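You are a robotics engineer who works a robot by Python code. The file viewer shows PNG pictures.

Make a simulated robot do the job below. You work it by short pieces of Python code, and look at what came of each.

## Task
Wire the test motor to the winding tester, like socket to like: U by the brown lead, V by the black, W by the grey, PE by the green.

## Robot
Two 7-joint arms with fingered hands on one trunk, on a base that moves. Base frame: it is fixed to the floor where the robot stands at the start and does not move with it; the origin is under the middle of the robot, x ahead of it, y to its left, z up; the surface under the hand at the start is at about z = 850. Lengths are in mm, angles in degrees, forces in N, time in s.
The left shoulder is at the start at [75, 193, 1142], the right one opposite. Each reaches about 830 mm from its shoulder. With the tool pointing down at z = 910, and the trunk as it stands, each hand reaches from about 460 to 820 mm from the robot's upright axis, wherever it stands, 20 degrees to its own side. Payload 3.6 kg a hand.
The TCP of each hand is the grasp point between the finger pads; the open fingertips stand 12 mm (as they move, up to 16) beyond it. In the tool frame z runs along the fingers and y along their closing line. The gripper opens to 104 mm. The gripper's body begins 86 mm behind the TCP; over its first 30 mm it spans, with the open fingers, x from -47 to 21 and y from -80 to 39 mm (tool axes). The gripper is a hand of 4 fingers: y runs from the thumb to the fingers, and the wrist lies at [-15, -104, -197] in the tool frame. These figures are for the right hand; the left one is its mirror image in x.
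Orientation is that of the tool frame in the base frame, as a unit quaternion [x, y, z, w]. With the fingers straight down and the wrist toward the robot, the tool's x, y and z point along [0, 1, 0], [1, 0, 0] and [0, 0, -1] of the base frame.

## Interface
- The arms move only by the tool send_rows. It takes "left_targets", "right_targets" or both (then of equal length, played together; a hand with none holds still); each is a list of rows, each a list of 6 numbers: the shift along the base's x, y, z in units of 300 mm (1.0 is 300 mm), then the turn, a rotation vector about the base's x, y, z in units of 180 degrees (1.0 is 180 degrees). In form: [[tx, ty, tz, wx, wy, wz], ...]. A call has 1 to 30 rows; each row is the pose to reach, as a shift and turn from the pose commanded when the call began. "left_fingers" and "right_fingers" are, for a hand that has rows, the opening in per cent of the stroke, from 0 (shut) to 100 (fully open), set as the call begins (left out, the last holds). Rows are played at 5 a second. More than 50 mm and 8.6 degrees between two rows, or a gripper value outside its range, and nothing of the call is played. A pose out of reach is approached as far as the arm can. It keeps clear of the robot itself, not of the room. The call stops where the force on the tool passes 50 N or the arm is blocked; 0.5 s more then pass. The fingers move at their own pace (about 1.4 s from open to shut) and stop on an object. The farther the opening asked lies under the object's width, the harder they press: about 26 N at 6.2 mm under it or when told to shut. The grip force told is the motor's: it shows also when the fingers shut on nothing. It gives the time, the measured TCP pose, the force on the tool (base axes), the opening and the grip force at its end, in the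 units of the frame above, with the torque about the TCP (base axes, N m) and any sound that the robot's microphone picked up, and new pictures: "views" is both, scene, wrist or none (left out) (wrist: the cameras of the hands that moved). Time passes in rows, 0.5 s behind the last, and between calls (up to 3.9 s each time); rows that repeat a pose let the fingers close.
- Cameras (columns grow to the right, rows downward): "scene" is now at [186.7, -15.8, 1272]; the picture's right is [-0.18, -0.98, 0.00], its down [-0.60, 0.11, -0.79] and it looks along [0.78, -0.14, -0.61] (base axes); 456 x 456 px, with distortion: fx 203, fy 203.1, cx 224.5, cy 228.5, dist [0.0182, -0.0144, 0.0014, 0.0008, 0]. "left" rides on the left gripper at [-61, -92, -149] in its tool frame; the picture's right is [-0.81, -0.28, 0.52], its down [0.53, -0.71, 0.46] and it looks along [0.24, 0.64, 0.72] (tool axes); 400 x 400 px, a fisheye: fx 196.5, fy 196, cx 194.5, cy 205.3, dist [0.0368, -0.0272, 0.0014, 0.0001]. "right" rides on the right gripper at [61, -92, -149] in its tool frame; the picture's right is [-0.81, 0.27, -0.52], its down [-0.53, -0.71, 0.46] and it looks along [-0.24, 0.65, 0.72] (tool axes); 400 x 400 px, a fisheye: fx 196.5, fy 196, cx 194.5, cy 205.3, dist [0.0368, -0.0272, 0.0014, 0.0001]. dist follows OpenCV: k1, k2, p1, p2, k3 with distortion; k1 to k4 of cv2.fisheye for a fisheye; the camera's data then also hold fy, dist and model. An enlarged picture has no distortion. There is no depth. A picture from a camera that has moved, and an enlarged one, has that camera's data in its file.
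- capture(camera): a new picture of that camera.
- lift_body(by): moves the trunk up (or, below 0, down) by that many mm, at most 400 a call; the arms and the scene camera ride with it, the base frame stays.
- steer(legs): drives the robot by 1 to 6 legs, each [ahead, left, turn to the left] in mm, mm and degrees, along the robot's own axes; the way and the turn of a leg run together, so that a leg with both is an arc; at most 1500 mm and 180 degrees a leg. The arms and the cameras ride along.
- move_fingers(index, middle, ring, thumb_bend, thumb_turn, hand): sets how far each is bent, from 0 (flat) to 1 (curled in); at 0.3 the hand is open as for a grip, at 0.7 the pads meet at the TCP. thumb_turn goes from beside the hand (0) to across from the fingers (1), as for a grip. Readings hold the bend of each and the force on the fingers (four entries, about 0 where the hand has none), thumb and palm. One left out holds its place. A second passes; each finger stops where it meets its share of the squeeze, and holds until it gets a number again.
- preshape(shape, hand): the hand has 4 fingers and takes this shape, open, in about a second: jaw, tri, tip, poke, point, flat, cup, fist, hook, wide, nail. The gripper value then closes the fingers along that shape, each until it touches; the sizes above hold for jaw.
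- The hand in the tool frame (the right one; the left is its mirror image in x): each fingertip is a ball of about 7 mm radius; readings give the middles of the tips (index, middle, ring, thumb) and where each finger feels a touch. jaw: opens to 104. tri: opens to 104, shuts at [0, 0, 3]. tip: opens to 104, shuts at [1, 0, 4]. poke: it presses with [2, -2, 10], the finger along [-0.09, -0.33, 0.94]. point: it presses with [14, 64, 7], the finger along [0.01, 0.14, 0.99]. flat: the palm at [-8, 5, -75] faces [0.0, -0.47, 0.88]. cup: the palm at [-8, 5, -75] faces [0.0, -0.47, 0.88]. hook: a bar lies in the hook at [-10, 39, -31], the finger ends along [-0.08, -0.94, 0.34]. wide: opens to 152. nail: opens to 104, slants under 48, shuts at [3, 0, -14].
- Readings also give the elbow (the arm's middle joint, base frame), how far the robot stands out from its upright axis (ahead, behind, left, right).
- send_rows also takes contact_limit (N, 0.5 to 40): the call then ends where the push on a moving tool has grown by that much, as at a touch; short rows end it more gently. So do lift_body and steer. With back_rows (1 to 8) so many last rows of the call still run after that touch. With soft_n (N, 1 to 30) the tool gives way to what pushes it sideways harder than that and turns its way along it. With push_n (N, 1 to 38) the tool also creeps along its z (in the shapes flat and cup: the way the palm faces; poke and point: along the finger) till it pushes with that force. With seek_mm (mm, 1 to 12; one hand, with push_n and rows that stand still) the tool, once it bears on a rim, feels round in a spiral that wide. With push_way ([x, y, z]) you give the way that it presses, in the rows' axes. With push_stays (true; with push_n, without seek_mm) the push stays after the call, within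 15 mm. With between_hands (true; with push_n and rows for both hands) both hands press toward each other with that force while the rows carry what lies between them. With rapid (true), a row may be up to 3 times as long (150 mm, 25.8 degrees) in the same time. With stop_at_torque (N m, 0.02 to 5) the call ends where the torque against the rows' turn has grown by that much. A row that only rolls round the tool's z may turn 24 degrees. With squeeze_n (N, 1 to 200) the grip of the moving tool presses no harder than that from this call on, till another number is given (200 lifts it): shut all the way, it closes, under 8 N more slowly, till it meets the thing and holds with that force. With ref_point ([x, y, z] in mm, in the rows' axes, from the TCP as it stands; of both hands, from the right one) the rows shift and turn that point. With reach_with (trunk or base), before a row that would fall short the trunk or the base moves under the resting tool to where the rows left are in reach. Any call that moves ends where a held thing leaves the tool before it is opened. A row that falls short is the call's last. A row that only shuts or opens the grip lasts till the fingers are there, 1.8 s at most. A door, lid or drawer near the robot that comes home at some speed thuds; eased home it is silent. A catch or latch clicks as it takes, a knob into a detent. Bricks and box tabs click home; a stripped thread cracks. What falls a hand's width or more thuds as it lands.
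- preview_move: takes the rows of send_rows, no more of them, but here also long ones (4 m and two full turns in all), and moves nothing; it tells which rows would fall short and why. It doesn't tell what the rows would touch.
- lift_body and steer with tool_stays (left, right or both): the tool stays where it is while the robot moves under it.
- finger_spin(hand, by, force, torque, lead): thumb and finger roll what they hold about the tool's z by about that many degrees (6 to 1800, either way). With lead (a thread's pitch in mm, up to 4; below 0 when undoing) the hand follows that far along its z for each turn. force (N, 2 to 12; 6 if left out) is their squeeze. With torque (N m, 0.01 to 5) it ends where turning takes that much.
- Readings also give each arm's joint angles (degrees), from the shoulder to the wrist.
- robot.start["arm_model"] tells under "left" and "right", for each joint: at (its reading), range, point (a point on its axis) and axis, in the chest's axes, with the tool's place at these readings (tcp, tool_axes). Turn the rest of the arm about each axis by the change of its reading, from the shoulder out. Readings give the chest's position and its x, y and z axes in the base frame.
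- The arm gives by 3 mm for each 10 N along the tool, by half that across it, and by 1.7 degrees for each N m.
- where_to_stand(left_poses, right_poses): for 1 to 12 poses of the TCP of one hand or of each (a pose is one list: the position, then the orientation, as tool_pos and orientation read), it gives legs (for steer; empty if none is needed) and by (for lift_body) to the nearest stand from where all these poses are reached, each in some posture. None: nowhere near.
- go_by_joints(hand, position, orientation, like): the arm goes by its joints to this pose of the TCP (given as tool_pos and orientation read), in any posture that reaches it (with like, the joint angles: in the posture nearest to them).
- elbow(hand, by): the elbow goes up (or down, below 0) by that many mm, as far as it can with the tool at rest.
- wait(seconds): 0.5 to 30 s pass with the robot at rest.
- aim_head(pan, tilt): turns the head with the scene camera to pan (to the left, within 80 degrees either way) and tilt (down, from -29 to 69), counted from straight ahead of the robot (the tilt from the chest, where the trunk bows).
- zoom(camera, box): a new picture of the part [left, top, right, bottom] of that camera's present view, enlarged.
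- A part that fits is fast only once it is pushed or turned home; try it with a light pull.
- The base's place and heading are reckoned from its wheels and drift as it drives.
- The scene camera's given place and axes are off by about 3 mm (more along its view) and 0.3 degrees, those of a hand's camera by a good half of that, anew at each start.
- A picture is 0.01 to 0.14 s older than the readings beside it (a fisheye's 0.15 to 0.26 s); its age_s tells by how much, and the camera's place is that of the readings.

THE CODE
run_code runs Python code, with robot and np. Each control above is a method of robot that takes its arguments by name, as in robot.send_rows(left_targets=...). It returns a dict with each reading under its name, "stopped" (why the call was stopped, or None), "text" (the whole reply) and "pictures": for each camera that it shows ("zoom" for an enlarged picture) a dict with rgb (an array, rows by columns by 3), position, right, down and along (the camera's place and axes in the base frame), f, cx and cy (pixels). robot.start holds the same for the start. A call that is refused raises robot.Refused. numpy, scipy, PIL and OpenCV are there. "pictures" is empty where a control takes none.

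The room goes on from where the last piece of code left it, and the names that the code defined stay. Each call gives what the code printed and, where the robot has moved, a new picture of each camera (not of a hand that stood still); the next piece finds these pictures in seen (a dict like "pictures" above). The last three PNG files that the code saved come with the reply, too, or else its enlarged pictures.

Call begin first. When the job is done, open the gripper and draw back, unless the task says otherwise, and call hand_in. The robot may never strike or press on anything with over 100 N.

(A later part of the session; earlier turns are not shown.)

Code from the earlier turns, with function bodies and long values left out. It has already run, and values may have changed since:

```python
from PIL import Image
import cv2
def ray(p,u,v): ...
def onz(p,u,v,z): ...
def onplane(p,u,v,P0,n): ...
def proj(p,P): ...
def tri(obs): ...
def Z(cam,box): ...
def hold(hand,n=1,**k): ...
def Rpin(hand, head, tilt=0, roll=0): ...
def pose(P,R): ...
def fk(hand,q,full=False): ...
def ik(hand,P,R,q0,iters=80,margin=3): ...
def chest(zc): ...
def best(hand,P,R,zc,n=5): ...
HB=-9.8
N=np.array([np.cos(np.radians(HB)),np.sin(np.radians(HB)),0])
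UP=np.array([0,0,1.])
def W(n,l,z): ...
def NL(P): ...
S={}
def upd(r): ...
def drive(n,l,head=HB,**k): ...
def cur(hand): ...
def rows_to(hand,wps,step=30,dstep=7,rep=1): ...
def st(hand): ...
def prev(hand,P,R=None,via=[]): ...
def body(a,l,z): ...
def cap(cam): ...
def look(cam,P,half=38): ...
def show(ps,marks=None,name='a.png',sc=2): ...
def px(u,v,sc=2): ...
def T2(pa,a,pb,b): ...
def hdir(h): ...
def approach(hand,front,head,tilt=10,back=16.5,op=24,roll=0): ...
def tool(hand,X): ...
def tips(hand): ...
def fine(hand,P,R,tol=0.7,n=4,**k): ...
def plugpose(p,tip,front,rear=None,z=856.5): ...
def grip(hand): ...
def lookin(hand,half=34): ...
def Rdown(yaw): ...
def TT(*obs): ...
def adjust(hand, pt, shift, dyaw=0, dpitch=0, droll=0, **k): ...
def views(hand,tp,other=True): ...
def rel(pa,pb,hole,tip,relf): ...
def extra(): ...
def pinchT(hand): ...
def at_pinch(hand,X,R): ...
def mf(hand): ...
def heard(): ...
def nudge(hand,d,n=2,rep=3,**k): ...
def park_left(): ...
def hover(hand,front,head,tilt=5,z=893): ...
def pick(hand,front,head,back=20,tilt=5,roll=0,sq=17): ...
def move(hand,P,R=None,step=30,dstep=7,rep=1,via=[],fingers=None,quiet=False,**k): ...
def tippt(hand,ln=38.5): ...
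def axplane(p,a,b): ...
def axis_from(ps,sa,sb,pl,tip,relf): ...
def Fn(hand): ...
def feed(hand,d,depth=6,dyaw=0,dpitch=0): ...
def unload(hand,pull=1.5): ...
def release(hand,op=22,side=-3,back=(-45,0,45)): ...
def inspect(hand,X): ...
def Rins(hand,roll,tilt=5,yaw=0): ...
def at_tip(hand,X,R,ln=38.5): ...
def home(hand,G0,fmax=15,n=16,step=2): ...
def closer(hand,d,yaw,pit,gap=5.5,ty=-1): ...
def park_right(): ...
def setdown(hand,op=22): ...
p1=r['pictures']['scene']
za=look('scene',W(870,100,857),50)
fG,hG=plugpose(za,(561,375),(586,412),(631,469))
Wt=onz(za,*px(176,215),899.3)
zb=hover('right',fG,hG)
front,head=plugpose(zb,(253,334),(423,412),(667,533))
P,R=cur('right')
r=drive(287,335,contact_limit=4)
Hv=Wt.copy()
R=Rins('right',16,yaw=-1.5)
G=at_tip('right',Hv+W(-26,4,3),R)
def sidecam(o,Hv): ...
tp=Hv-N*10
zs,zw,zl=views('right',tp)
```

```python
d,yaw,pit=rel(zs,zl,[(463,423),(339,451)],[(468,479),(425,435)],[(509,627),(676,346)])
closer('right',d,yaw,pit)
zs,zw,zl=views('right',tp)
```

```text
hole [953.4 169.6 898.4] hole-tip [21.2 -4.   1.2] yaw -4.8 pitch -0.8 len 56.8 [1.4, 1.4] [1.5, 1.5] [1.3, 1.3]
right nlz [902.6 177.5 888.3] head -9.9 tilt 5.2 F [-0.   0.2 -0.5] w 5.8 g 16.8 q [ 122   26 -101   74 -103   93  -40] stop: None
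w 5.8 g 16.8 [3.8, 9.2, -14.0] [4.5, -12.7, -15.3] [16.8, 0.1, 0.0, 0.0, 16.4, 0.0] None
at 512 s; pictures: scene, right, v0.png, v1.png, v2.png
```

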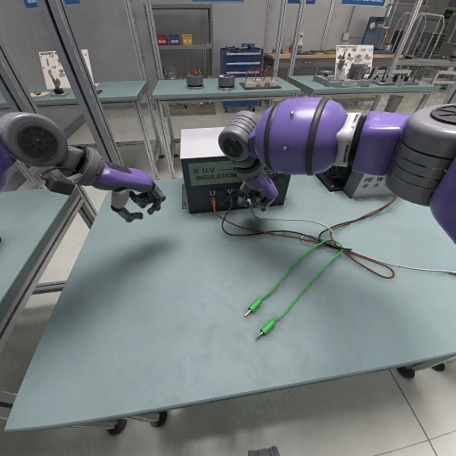

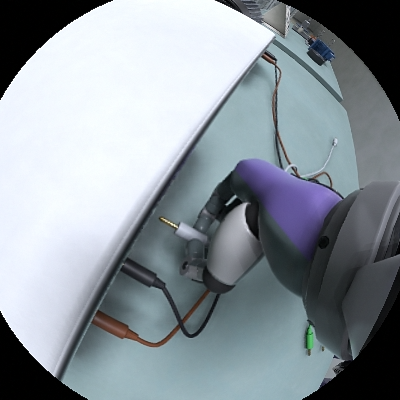

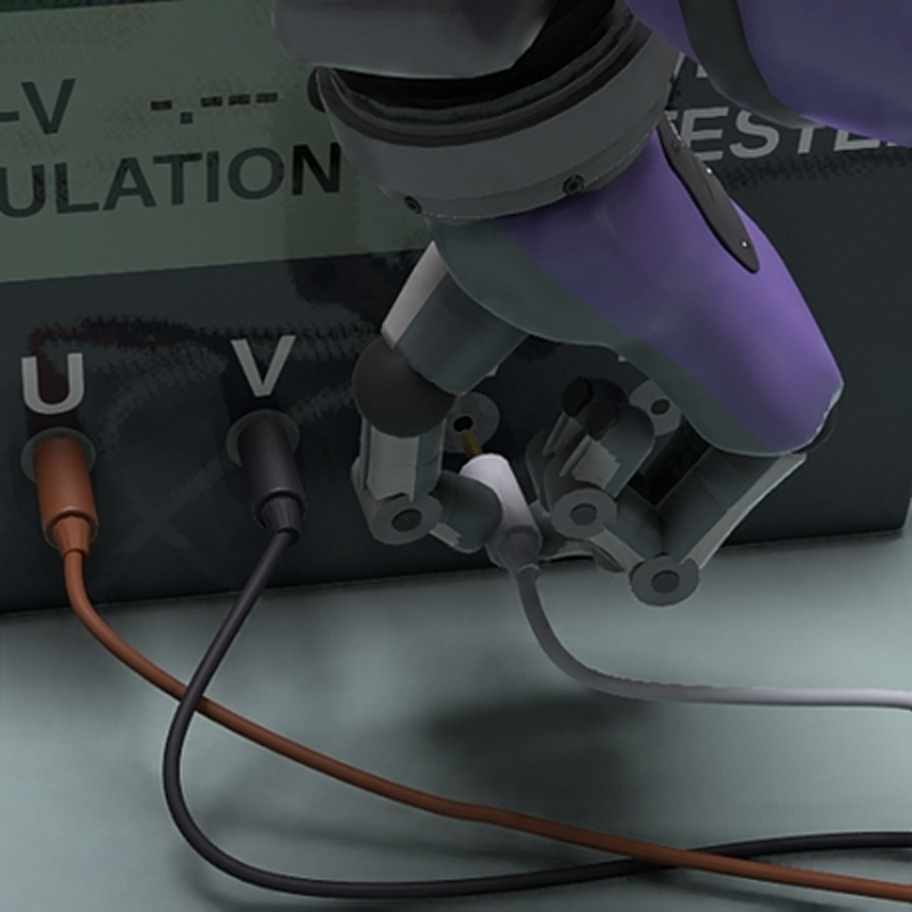

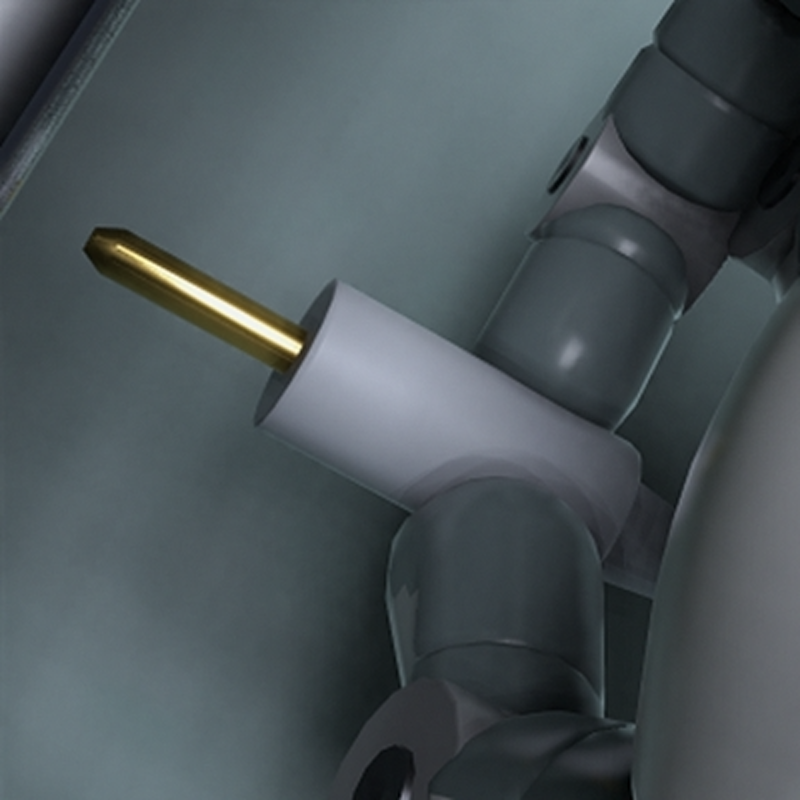

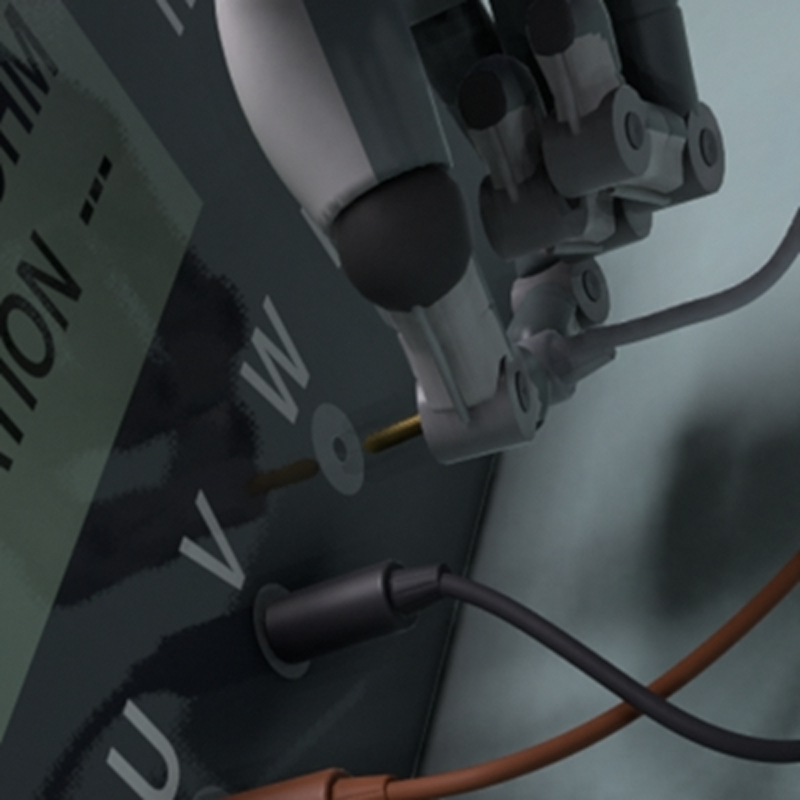

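```python
d,yaw,pit=rel(zs,zl,[(464,423),(339,450)],[(466,431),(364,446)],[(527,570),(612,342)])
G0=feed('right',d,dyaw=-(yaw+1)*0.5)
zs,zw,zl=views('right',tp)
```

```text
hole [953.3 169.4 898.5] hole-tip [ 5.6 -1.  -0.4] yaw -0.1 pitch -1.2 len 57.5 [1.4, 1.4] [2.5, 2.5] [2.8, 2.8]
right nlz [904.5 176.6 887.2] head -10.4 tilt 5.2 F [ 0.3 -0.   0.1] w 5.7 g 16.6 q [ 122   25 -101   73 -103   93  -40] stop: None
right nlz [911.4 176.6 887.6] head -10.4 tilt 5.3 F [-1.1  0.1  0.3] w 5.7 g 17.0 q [ 121   25 -101   71 -103   92  -42] stop: stopped in row 8 (right hand): the force on the tool changed by as much as was asked; the commanded pose now lies on the row's line, as far along as the tool got
w 5.7 g 17.0 [3.8, 9.2, -14.0] [1.2, -12.2, -15.1] [16.2, 0.1, 0.0, 0.0, 15.8, 0.0] stopped in row 8 (right hand): the force on the tool changed by as much as was asked; the commanded pose now lies on the row's line, as far along as the tool got
tip depth about 3.2400881603841025
at 517 s; pictures: scene, right, v0.png, v1.png, v2.png
```

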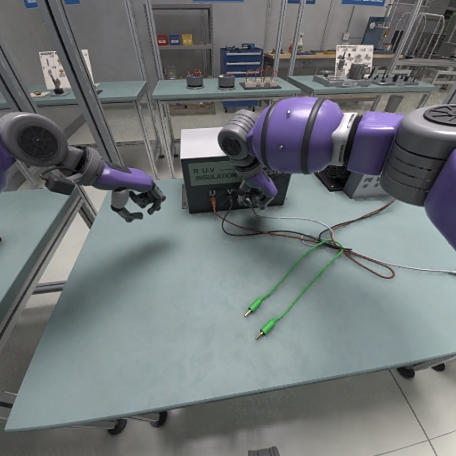

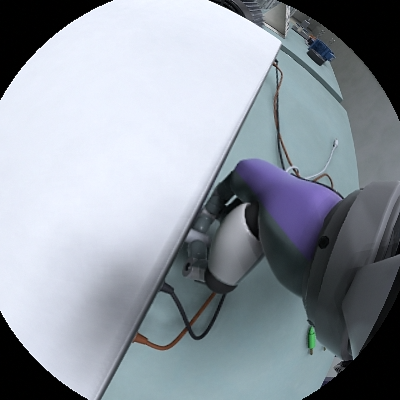

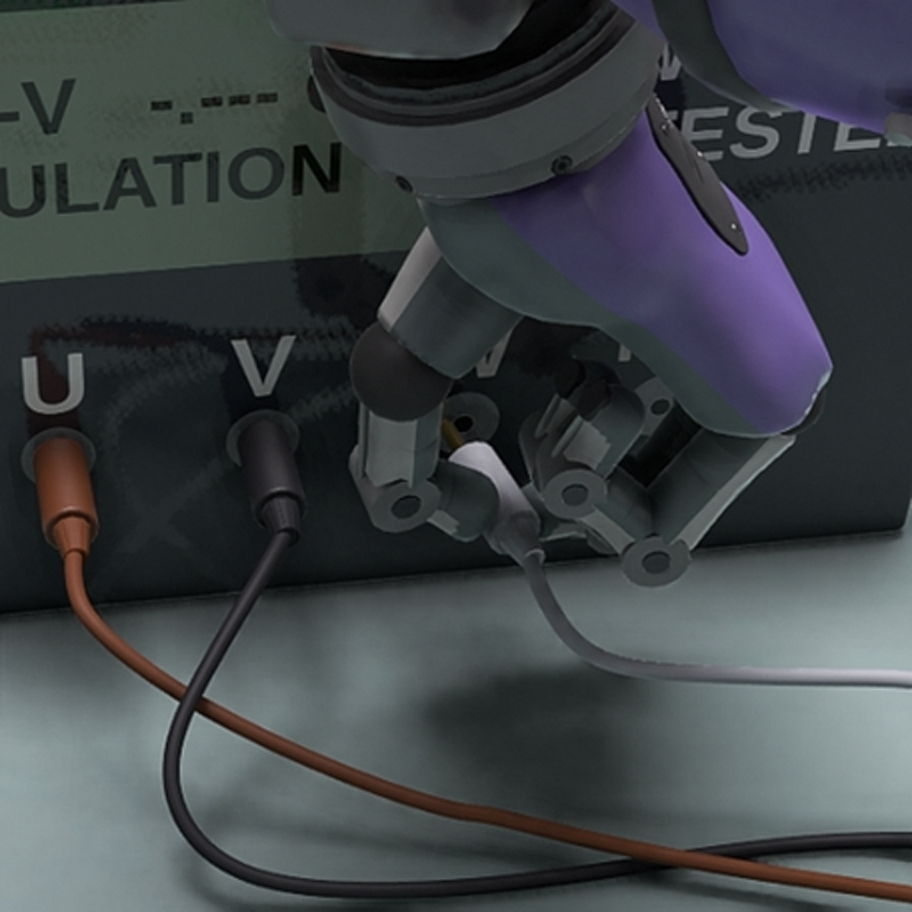

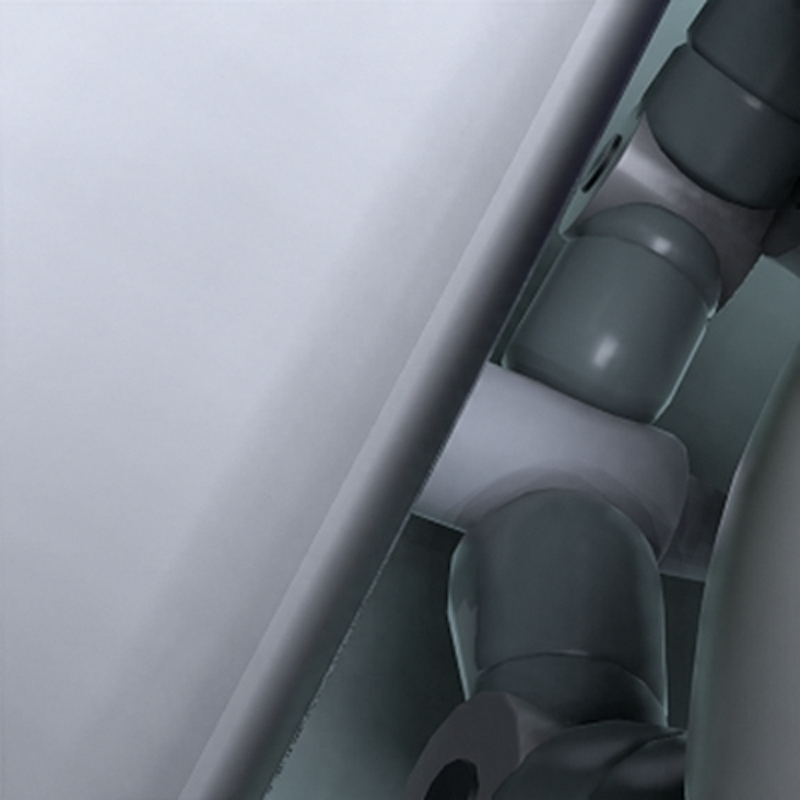

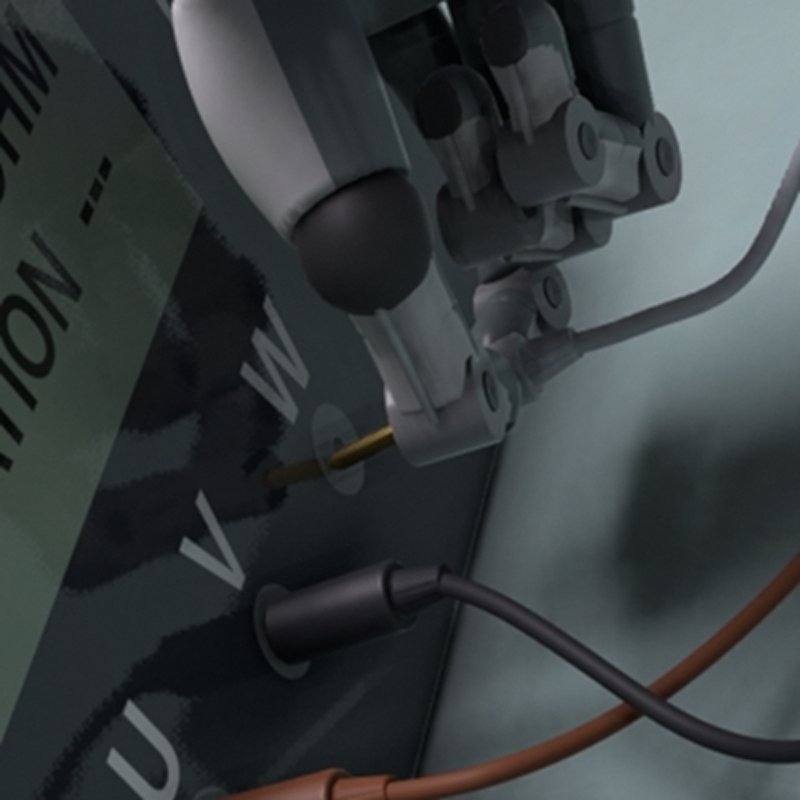

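```python
nudge('right',(-7,0,0),n=3)
upd(hold('right',5,right_fingers=0,squeeze_n=20)); grip('right')
zs,zw,zl=views('right',tp)
```

```text
tcp [903.5 176.4 889. ] F [-0.5  0.1 -0.5] w 5.7 ff [16.1, 0.1, 0.0, 0.0, 15.8, 0.0] [] 
w 5.7 g 19.9 [3.8, 9.2, -14.0] [1.1, -11.9, -14.9] [17.5, 0.1, 0.0, 0.1, 17.1, 0.0] None
at 519 s; pictures: scene, right, v0.png, v1.png, v2.png
```

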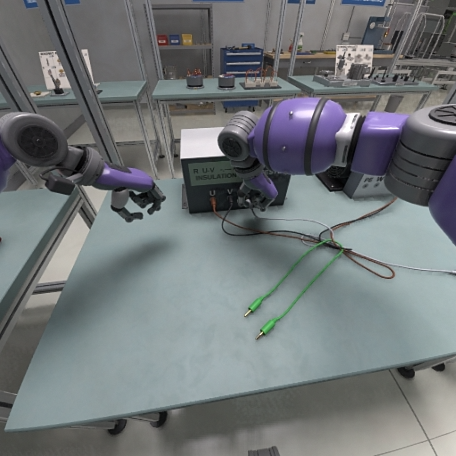

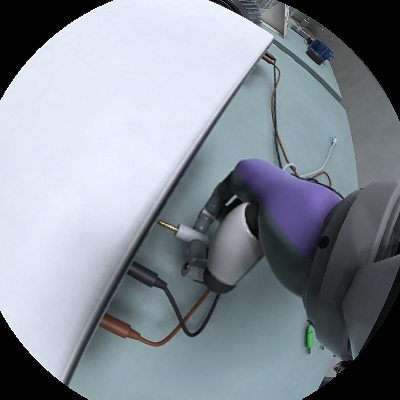

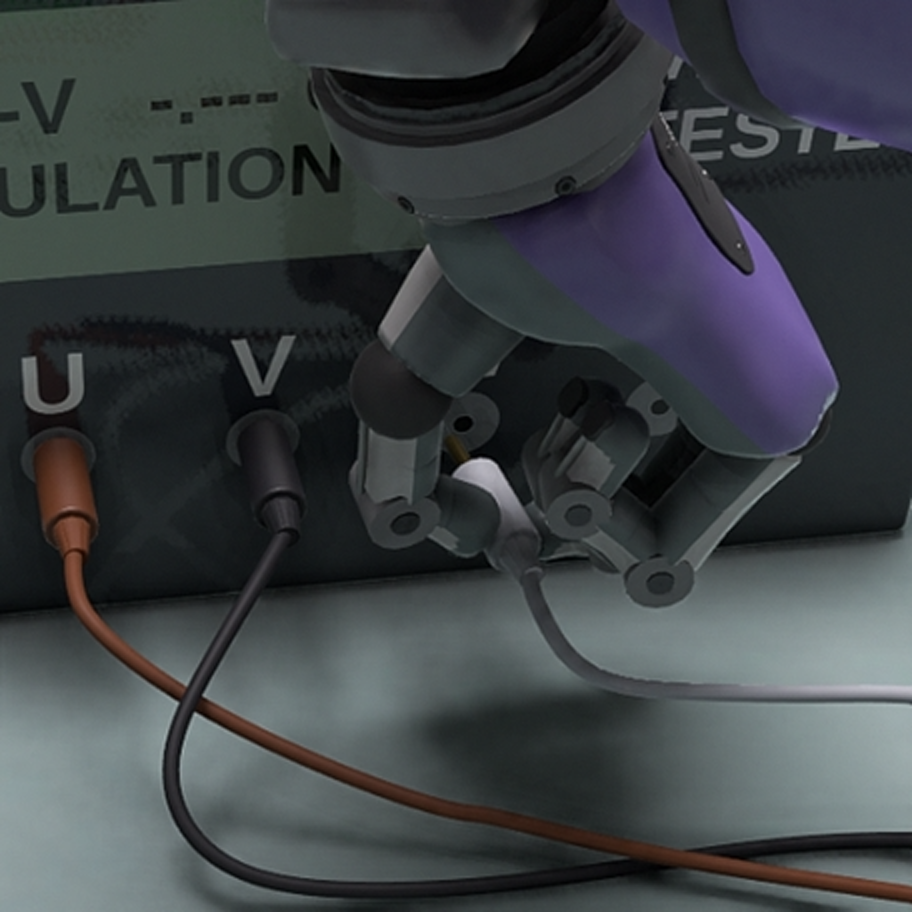

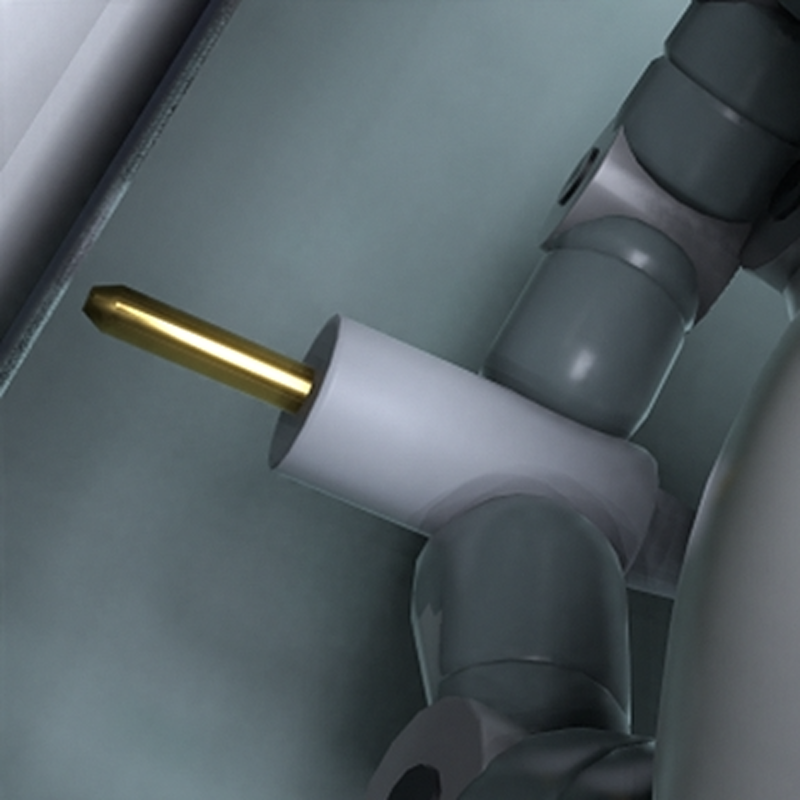

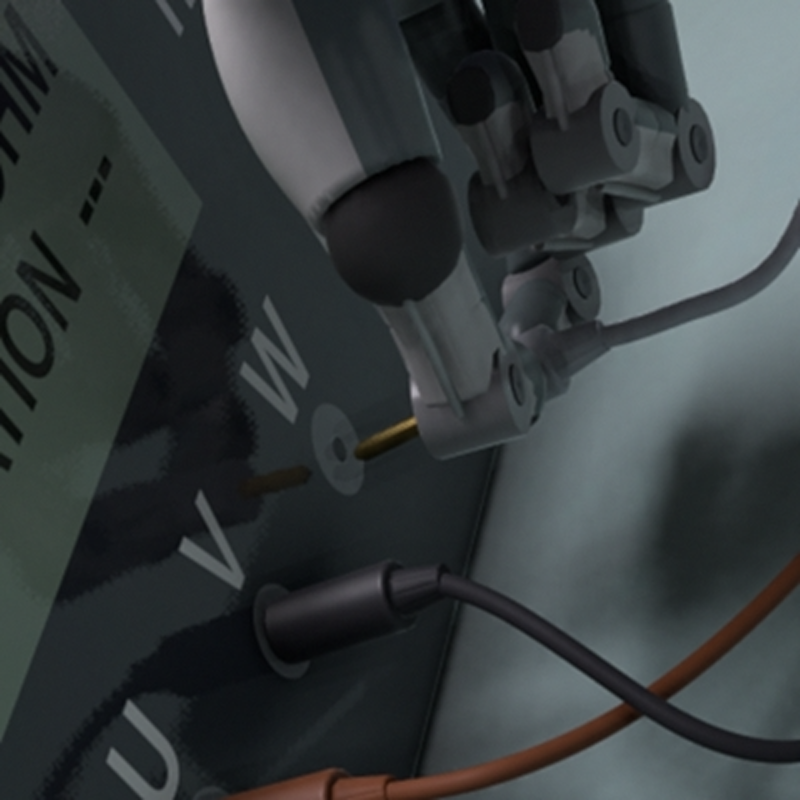

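```python
d,yaw,pit=rel(zs,zl,[(464,423),(339,450)],[(450,438),(356,454)],[(530,574),(606,336)])
closer('right',d,yaw,pit,gap=4)
zs,zw,zl=views('right',tp)
def crop(p,c,h=60,sc=7,gain=2.2):
    u,v=px(*c); u,v=int(round(u)),int(round(v)); im=p['rgb'][v-h:v+h,u-h:u+h].astype(float)*gain
    return cv2.resize(np.clip(im,0,255).astype(np.uint8),None,fx=sc,fy=sc,interpolation=cv2.INTER_CUBIC)
Image.fromarray(np.hstack([crop(zs,(464,423),40,6),crop(zl,(339,450),40,6)])).save('v1.png')
```

```text
hole [953.4 169.4 898.4] hole-tip [ 6.3 -5.3 -0.8] yaw 5.2 pitch -0.6 len 56.7 [1.4, 1.4] [1.2, 1.2] [1.6, 1.6]
right nlz [906.1 173.9 887.6] head -14.4 tilt 5.7 F [-0.8  0.4 -0.5] w 5.7 g 20.1 q [ 121   25 -101   72 -103   94  -37] stop: None
w 5.7 g 20.1 [3.8, 9.2, -14.0] [1.1, -11.9, -14.9] [17.5, 0.1, 0.0, 0.0, 17.0, 0.0] None
at 521 s; pictures: scene, right, v0.png, v2.png, v1.png
```

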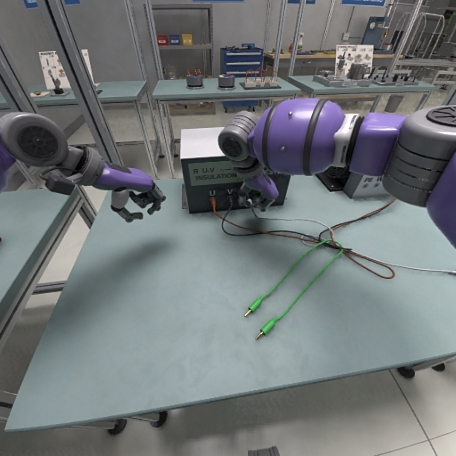

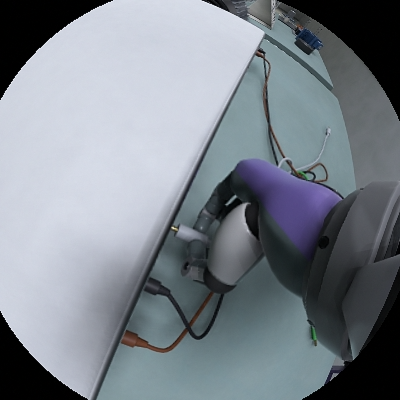

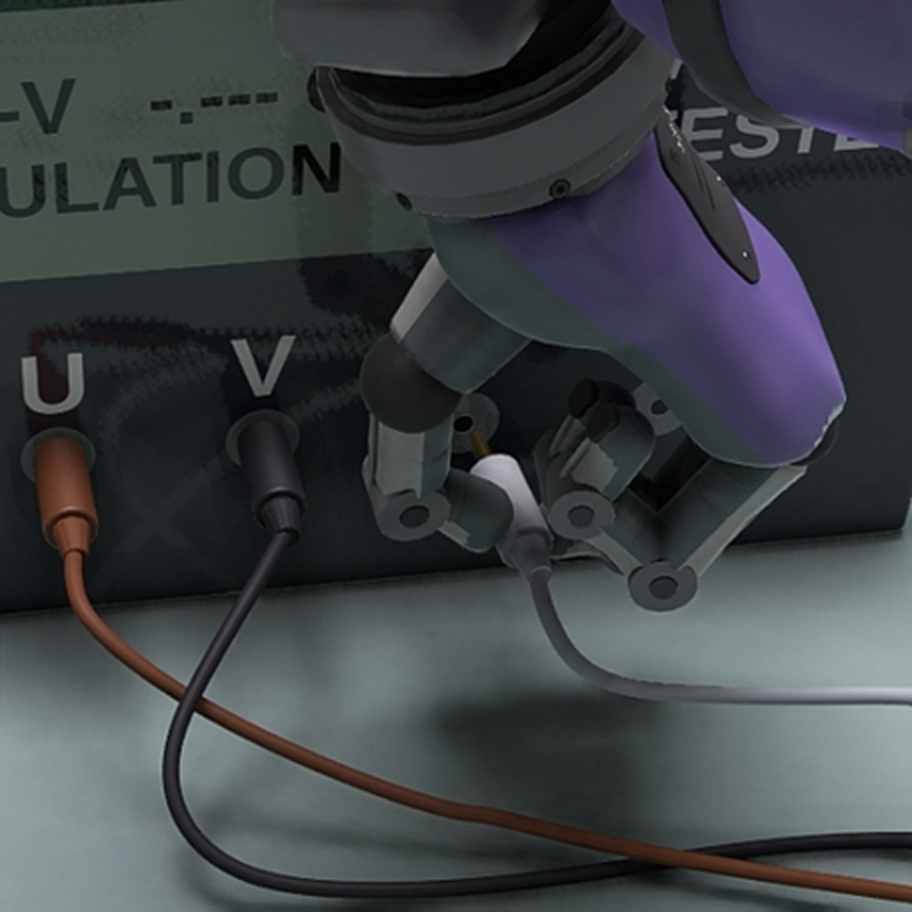

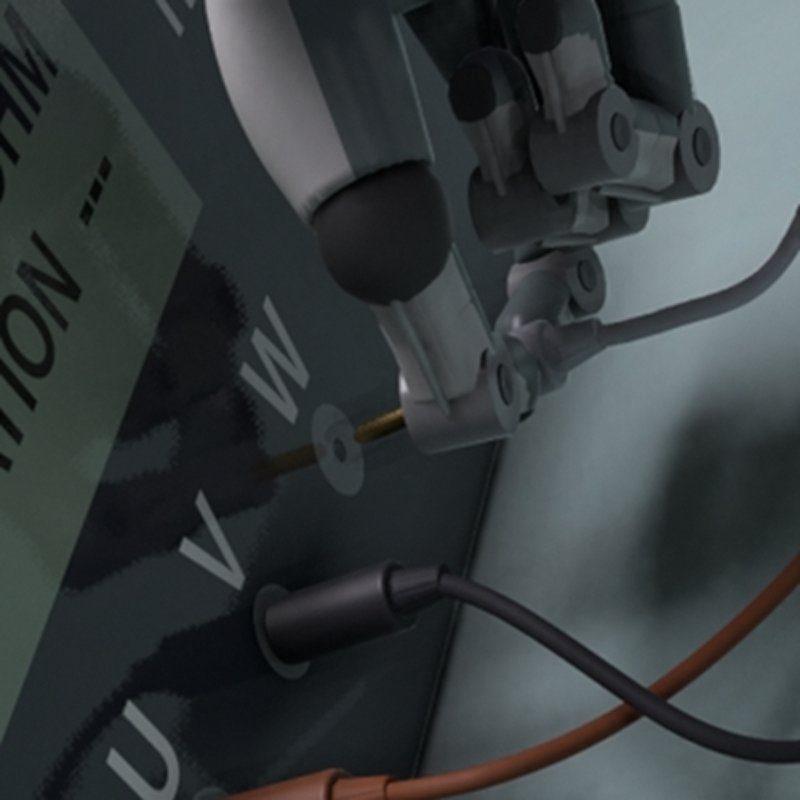

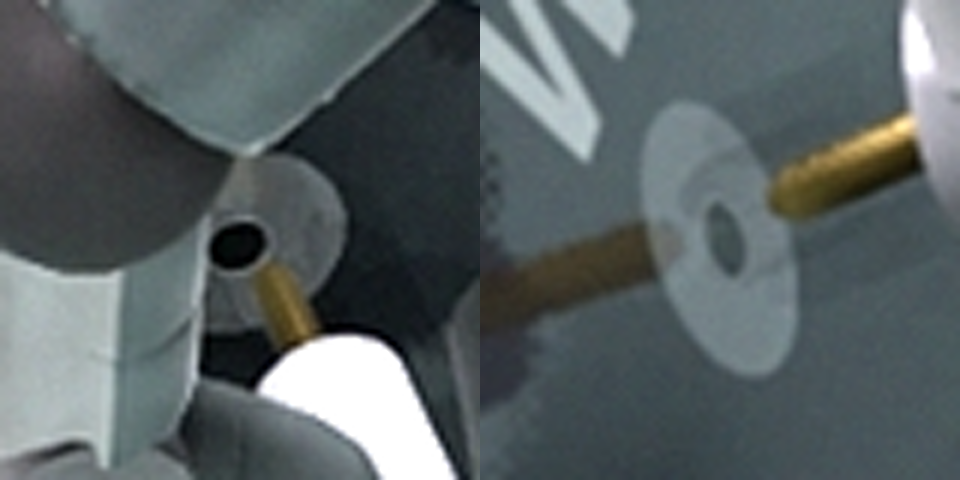

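```python
d,yaw,pit=rel(zs,zl,[(464,423),(339,450)],[(474,431),(354,438)],[(539,572),(602,333)])
G0=cur('right')[0]+N*(d[0]-2.5)
nudge('right',(0.5,d[1]*0.8,d[2]*0.8),n=2,rep=2)
for i in range(5):
    nudge('right',(1.5,0,0),n=2,rep=1,contact_limit=3)
    if S['stopped'] or Fn('right')[0]<-2.5: break
zs,zw,zl=views('right',tp)
Image.fromarray(np.hstack([crop(zs,(464,423),40,6),crop(zl,(339,450),40,6)])).save('v1.png')
```

```text
hole [953.4 169.4 898.4] hole-tip [ 3.6  1.7 -0.1] yaw 0.9 pitch -0.4 len 57.6 [1.4, 1.4] [1.3, 1.3] [1.5, 1.5]
tcp [905.6 175.  887.3] F [-0.4  0.  -0.1] w 5.7 ff [17.5, 0.0, 0.0, 0.0, 17.1, 0.1] [] 
tcp [908.3 175.  887.6] F [ 0.5 -0.1 -0.8] w 5.7 ff [17.5, 0.1, 0.0, 0.0, 17.1, 0.1] [] 
tcp [908.6 174.4 888.5] F [ 1.2 -0.2 -0.3] w 5.7 ff [17.4, 0.0, 0.0, 0.0, 17.1, 0.0] [] 
tcp [911.2 173.5 888.3] F [-1.2  0.8 -1.2] w 5.7 ff [17.5, 0.0, 0.0, 0.0, 17.1, 0.0] [] 
tcp [911.9 174.6 888.2] F [0.1 0.5 0. ] w 5.7 ff [17.3, 0.0, 0.0, 0.0, 17.3, 0.0] [] 
tcp [914.4 175.6 887.5] F [-1.4  0.2 -0.5] w 5.7 ff [17.5, 0.0, 0.0, 0.1, 17.0, 0.1] []
at 526 s; pictures: scene, right, v0.png, v2.png, v1.png
```

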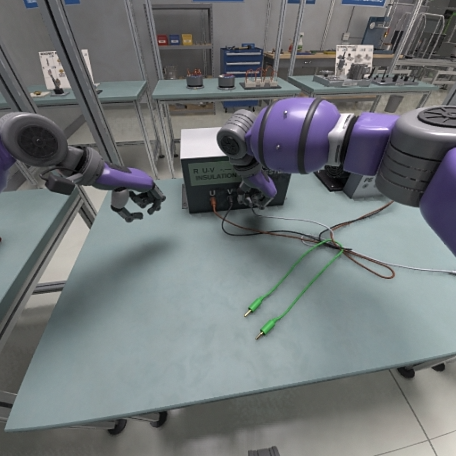

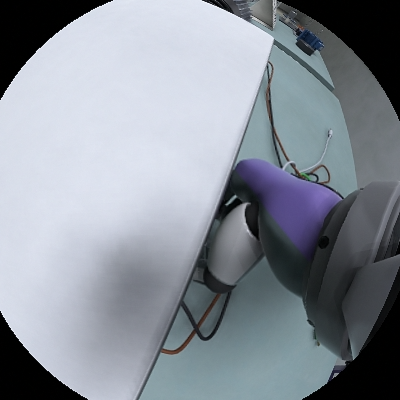

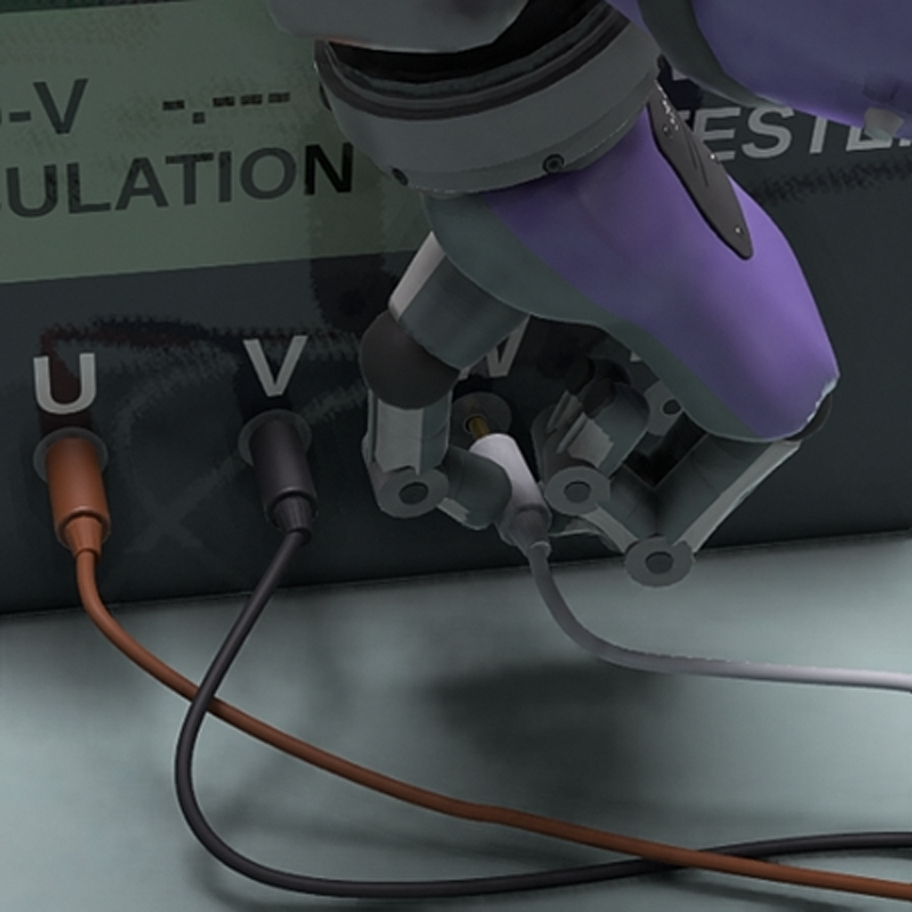

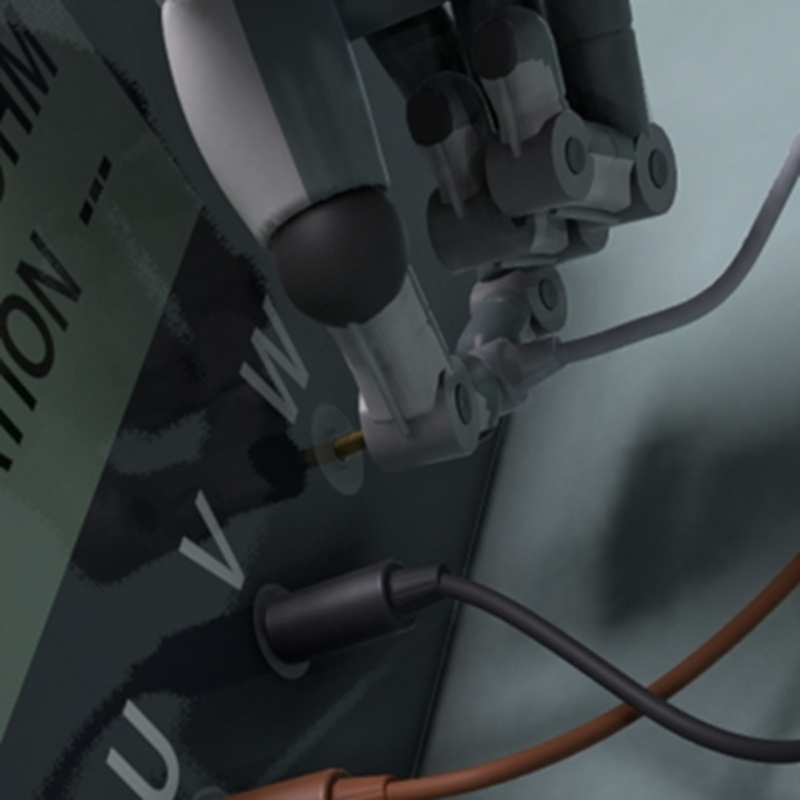

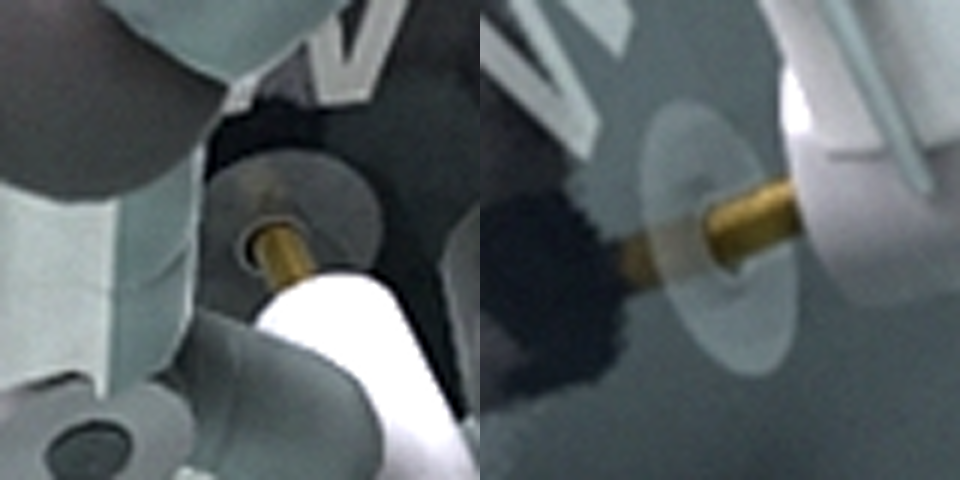

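```python
ok=home('right',G0)
if ok:
    unload('right'); release('right',op=20,back=(-50,0,45))
    zs,zw,zl=inspect('right',W(933,169,898))
else: zs,zw,zl=views('right',tp)
```

```text
tcp [916.2 174.7 887.6] F [-4.1  0.8  0.4] w 5.8 ff [17.7, 0.0, 0.0, 0.1, 18.1, 0.1] [] 
tcp [916.7 174.9 887.6] F [-5.8  0.3 -1.1] w 5.8 ff [17.8, 0.1, 0.0, 0.0, 18.2, 0.0] [] 
tcp [918.  175.2 889.9] F [-4.4  1.5 -0.3] w 5.8 ff [17.7, 0.1, 0.0, 0.1, 18.4, 0.0] [] 
tcp [920.9 174.2 887.5] F [-4.1  0.9 -0.3] w 5.8 ff [17.7, 0.0, 0.0, 0.1, 18.1, 0.0] [] 
tcp [922.3 175.  888.8] F [-6.2  0.5  0.3] w 5.8 ff [17.4, 0.0, 0.1, 0.0, 17.9, 0.0] [] 
tcp [923.4 176.1 888. ] F [-10.5   1.5  -0.3] w 5.8 ff [16.9, 0.0, 0.0, 0.0, 18.8, 0.0] [] 
tcp [922.6 175.8 888. ] F [-12.7   1.2  -0.8] w 5.8 ff [17.4, 0.0, 0.0, 0.0, 17.7, 0.1] [] 
tcp [924.1 176.8 888.3] F [-11.9   2.   -0.3] w 5.8 ff [17.4, 0.0, 0.0, 0.0, 18.1, 0.0] [] 
tcp [925.2 177.8 887.3] F [-13.1   2.1   0.8] w 5.8 ff [17.5, 0.0, 0.1, 0.0, 18.1, 0.0] [] 
tcp [927.9 177.  887.4] F [-8.2 -0.3 -0.3] w 5.6 ff [18.8, 0.1, 0.1, 0.1, 17.9, 0.1] ['heard: snap'] 
tcp [928.8 178.3 887.8] F [-13.4  -0.8   0.1] w 5.7 ff [19.1, 0.1, 0.0, 0.0, 18.1, 0.0] [] 
depth about 19.078842153930875 snap True
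tcp [928.4 178.5 887.5] F [-5.6 -0.8  0.6] w 5.7 ff [19.7, 0.0, 0.0, 0.0, 18.3, 0.0] [] 
tcp [928.  178.4 887.6] F [-3.3  0.9 -0.9] w 5.7 ff [19.0, 0.0, 0.1, 0.0, 18.9, 0.0] [] 
tcp [927.1 177.2 886.2] F [-1.3  2.1  0.1] w 5.7 ff [18.6, 0.0, 0.1, 0.0, 19.1, 0.0] [] 
tcp [927.  177.1 886.2] F [-0.   3.6  0.1] w 5.7 ff [18.4, 0.1, 0.0, 0.0, 19.4, 0.0] [] 
tcp [926.9 176.9 886.4] F [3.3 3.1 0. ] w 5.6 ff [19.1, 0.0, 0.1, 0.1, 19.8, 0.0] [] 
w 21.1 g 0.1 [1.9, 18.1, -13.1] [3.5, -18.3, -14.3] [0.1, 0.0, 0.0, 0.0, 0.1, 0.1] None
right nlz [877.4 176.7 933. ] head -14.4 tilt 5.8 F [-1.3  0.8  0.4] w 21.1 g 0.1 q [ 126   29  -99   83 -100  100  -32] stop: None
at 545 s; pictures: scene, right, v0.png, v1.png, v2.png
```

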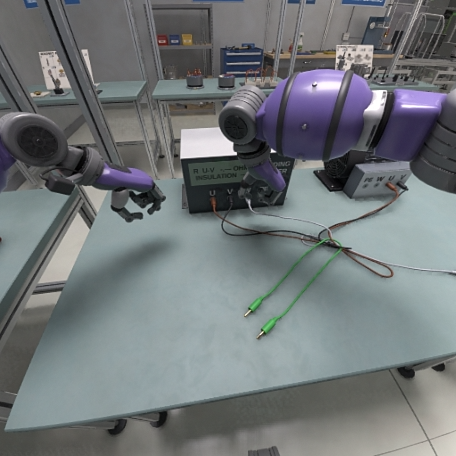

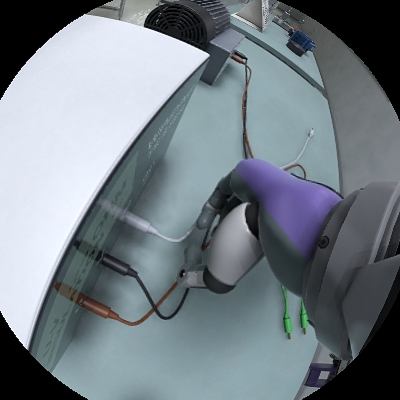

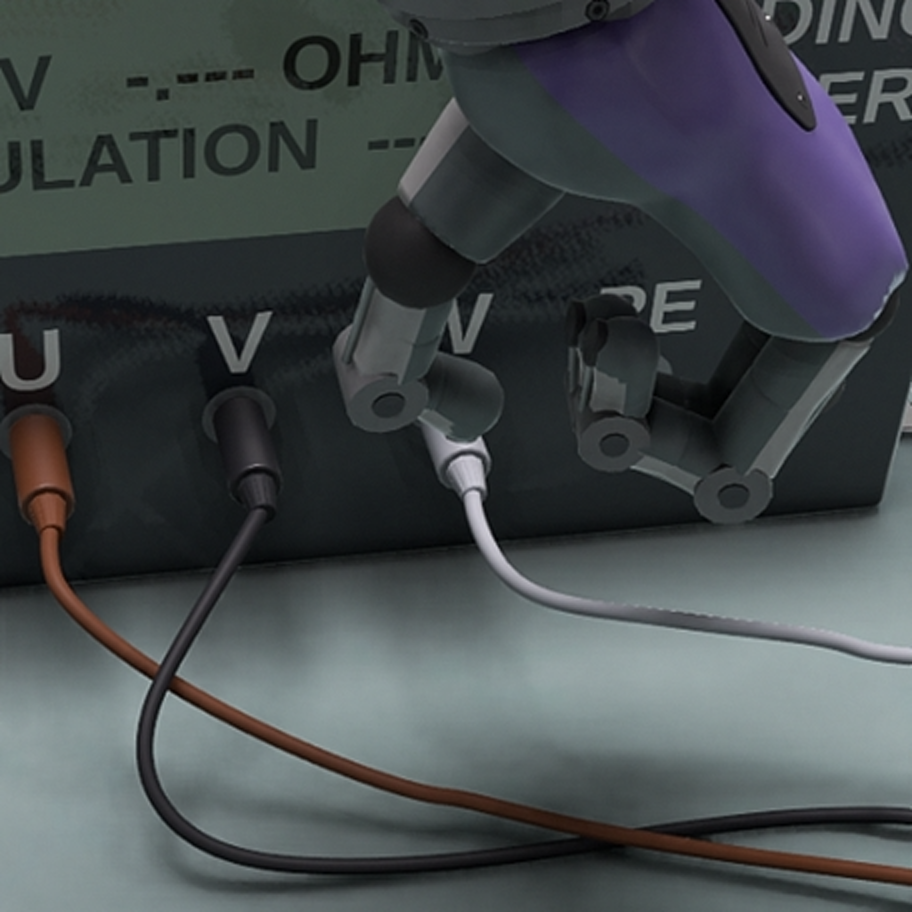

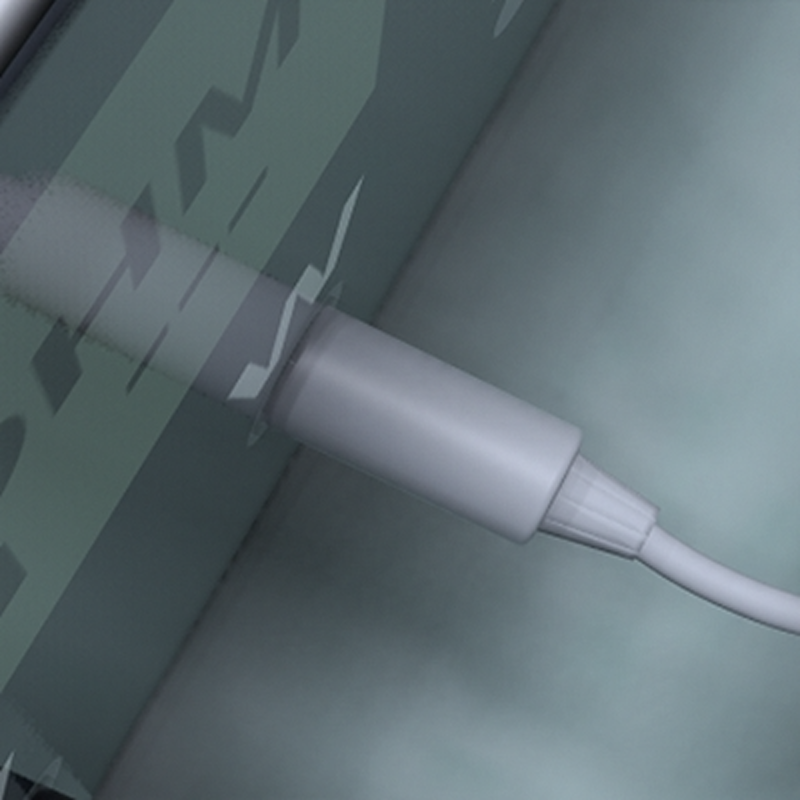

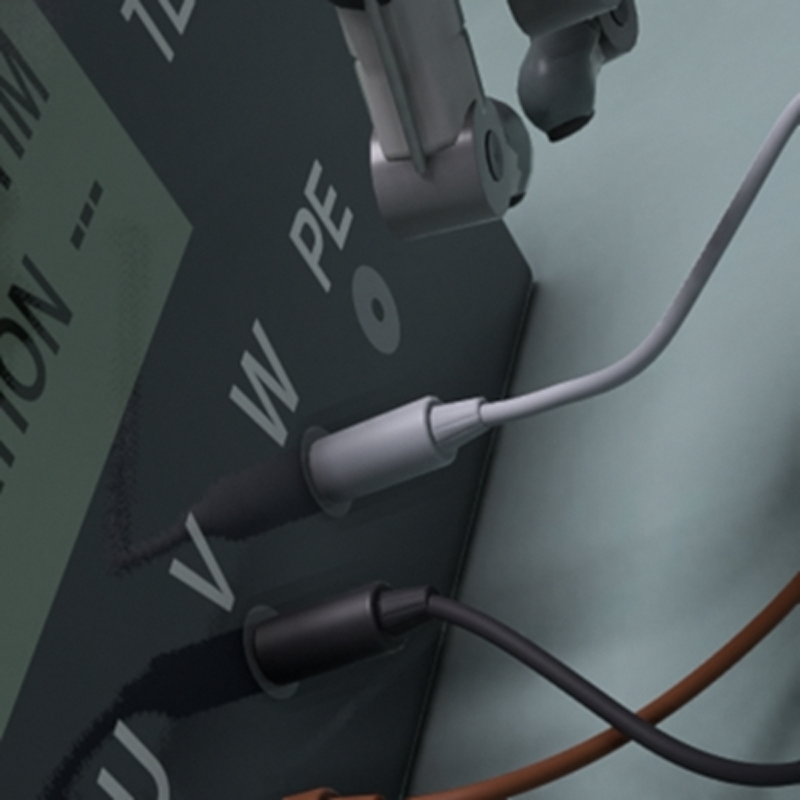

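```python
park_right()
move('left',body(500,200,1020),Rdown(HB-10),via=[(cur('left')[0]+UP*80-N*40,None)],dstep=6,fingers=22)
r=drive(130,300); r=drive(130,-330)
r=upd(robot.aim_head(pan=0,tilt=45)); p1=r['pictures']['scene']; za=look('scene',W(640,-250,857),50); show([p1,za])
```

```text
right nlz [ 765.3  -45.5 1090.7] head 80.2 tilt -0.4 F [-0.3  0.5 -0.7] w 21.1 g 0.0 q [ 151   84  -96  111  -95   79 -152] stop: None
left nlz [ 783.4  535.6 1020.3] head -109.8 tilt -0.1 F [0.5 0.1 1.3] w 22.3 g 0.1 q [136  65 -95 124  72 -70  53] stop: None
drive -> [136.2 304.1] -9.7 None
drive -> [ 127.6 -320.6] -10.3 None
at 561 s; pictures: scene, right, left, v0.png, v1.png
```

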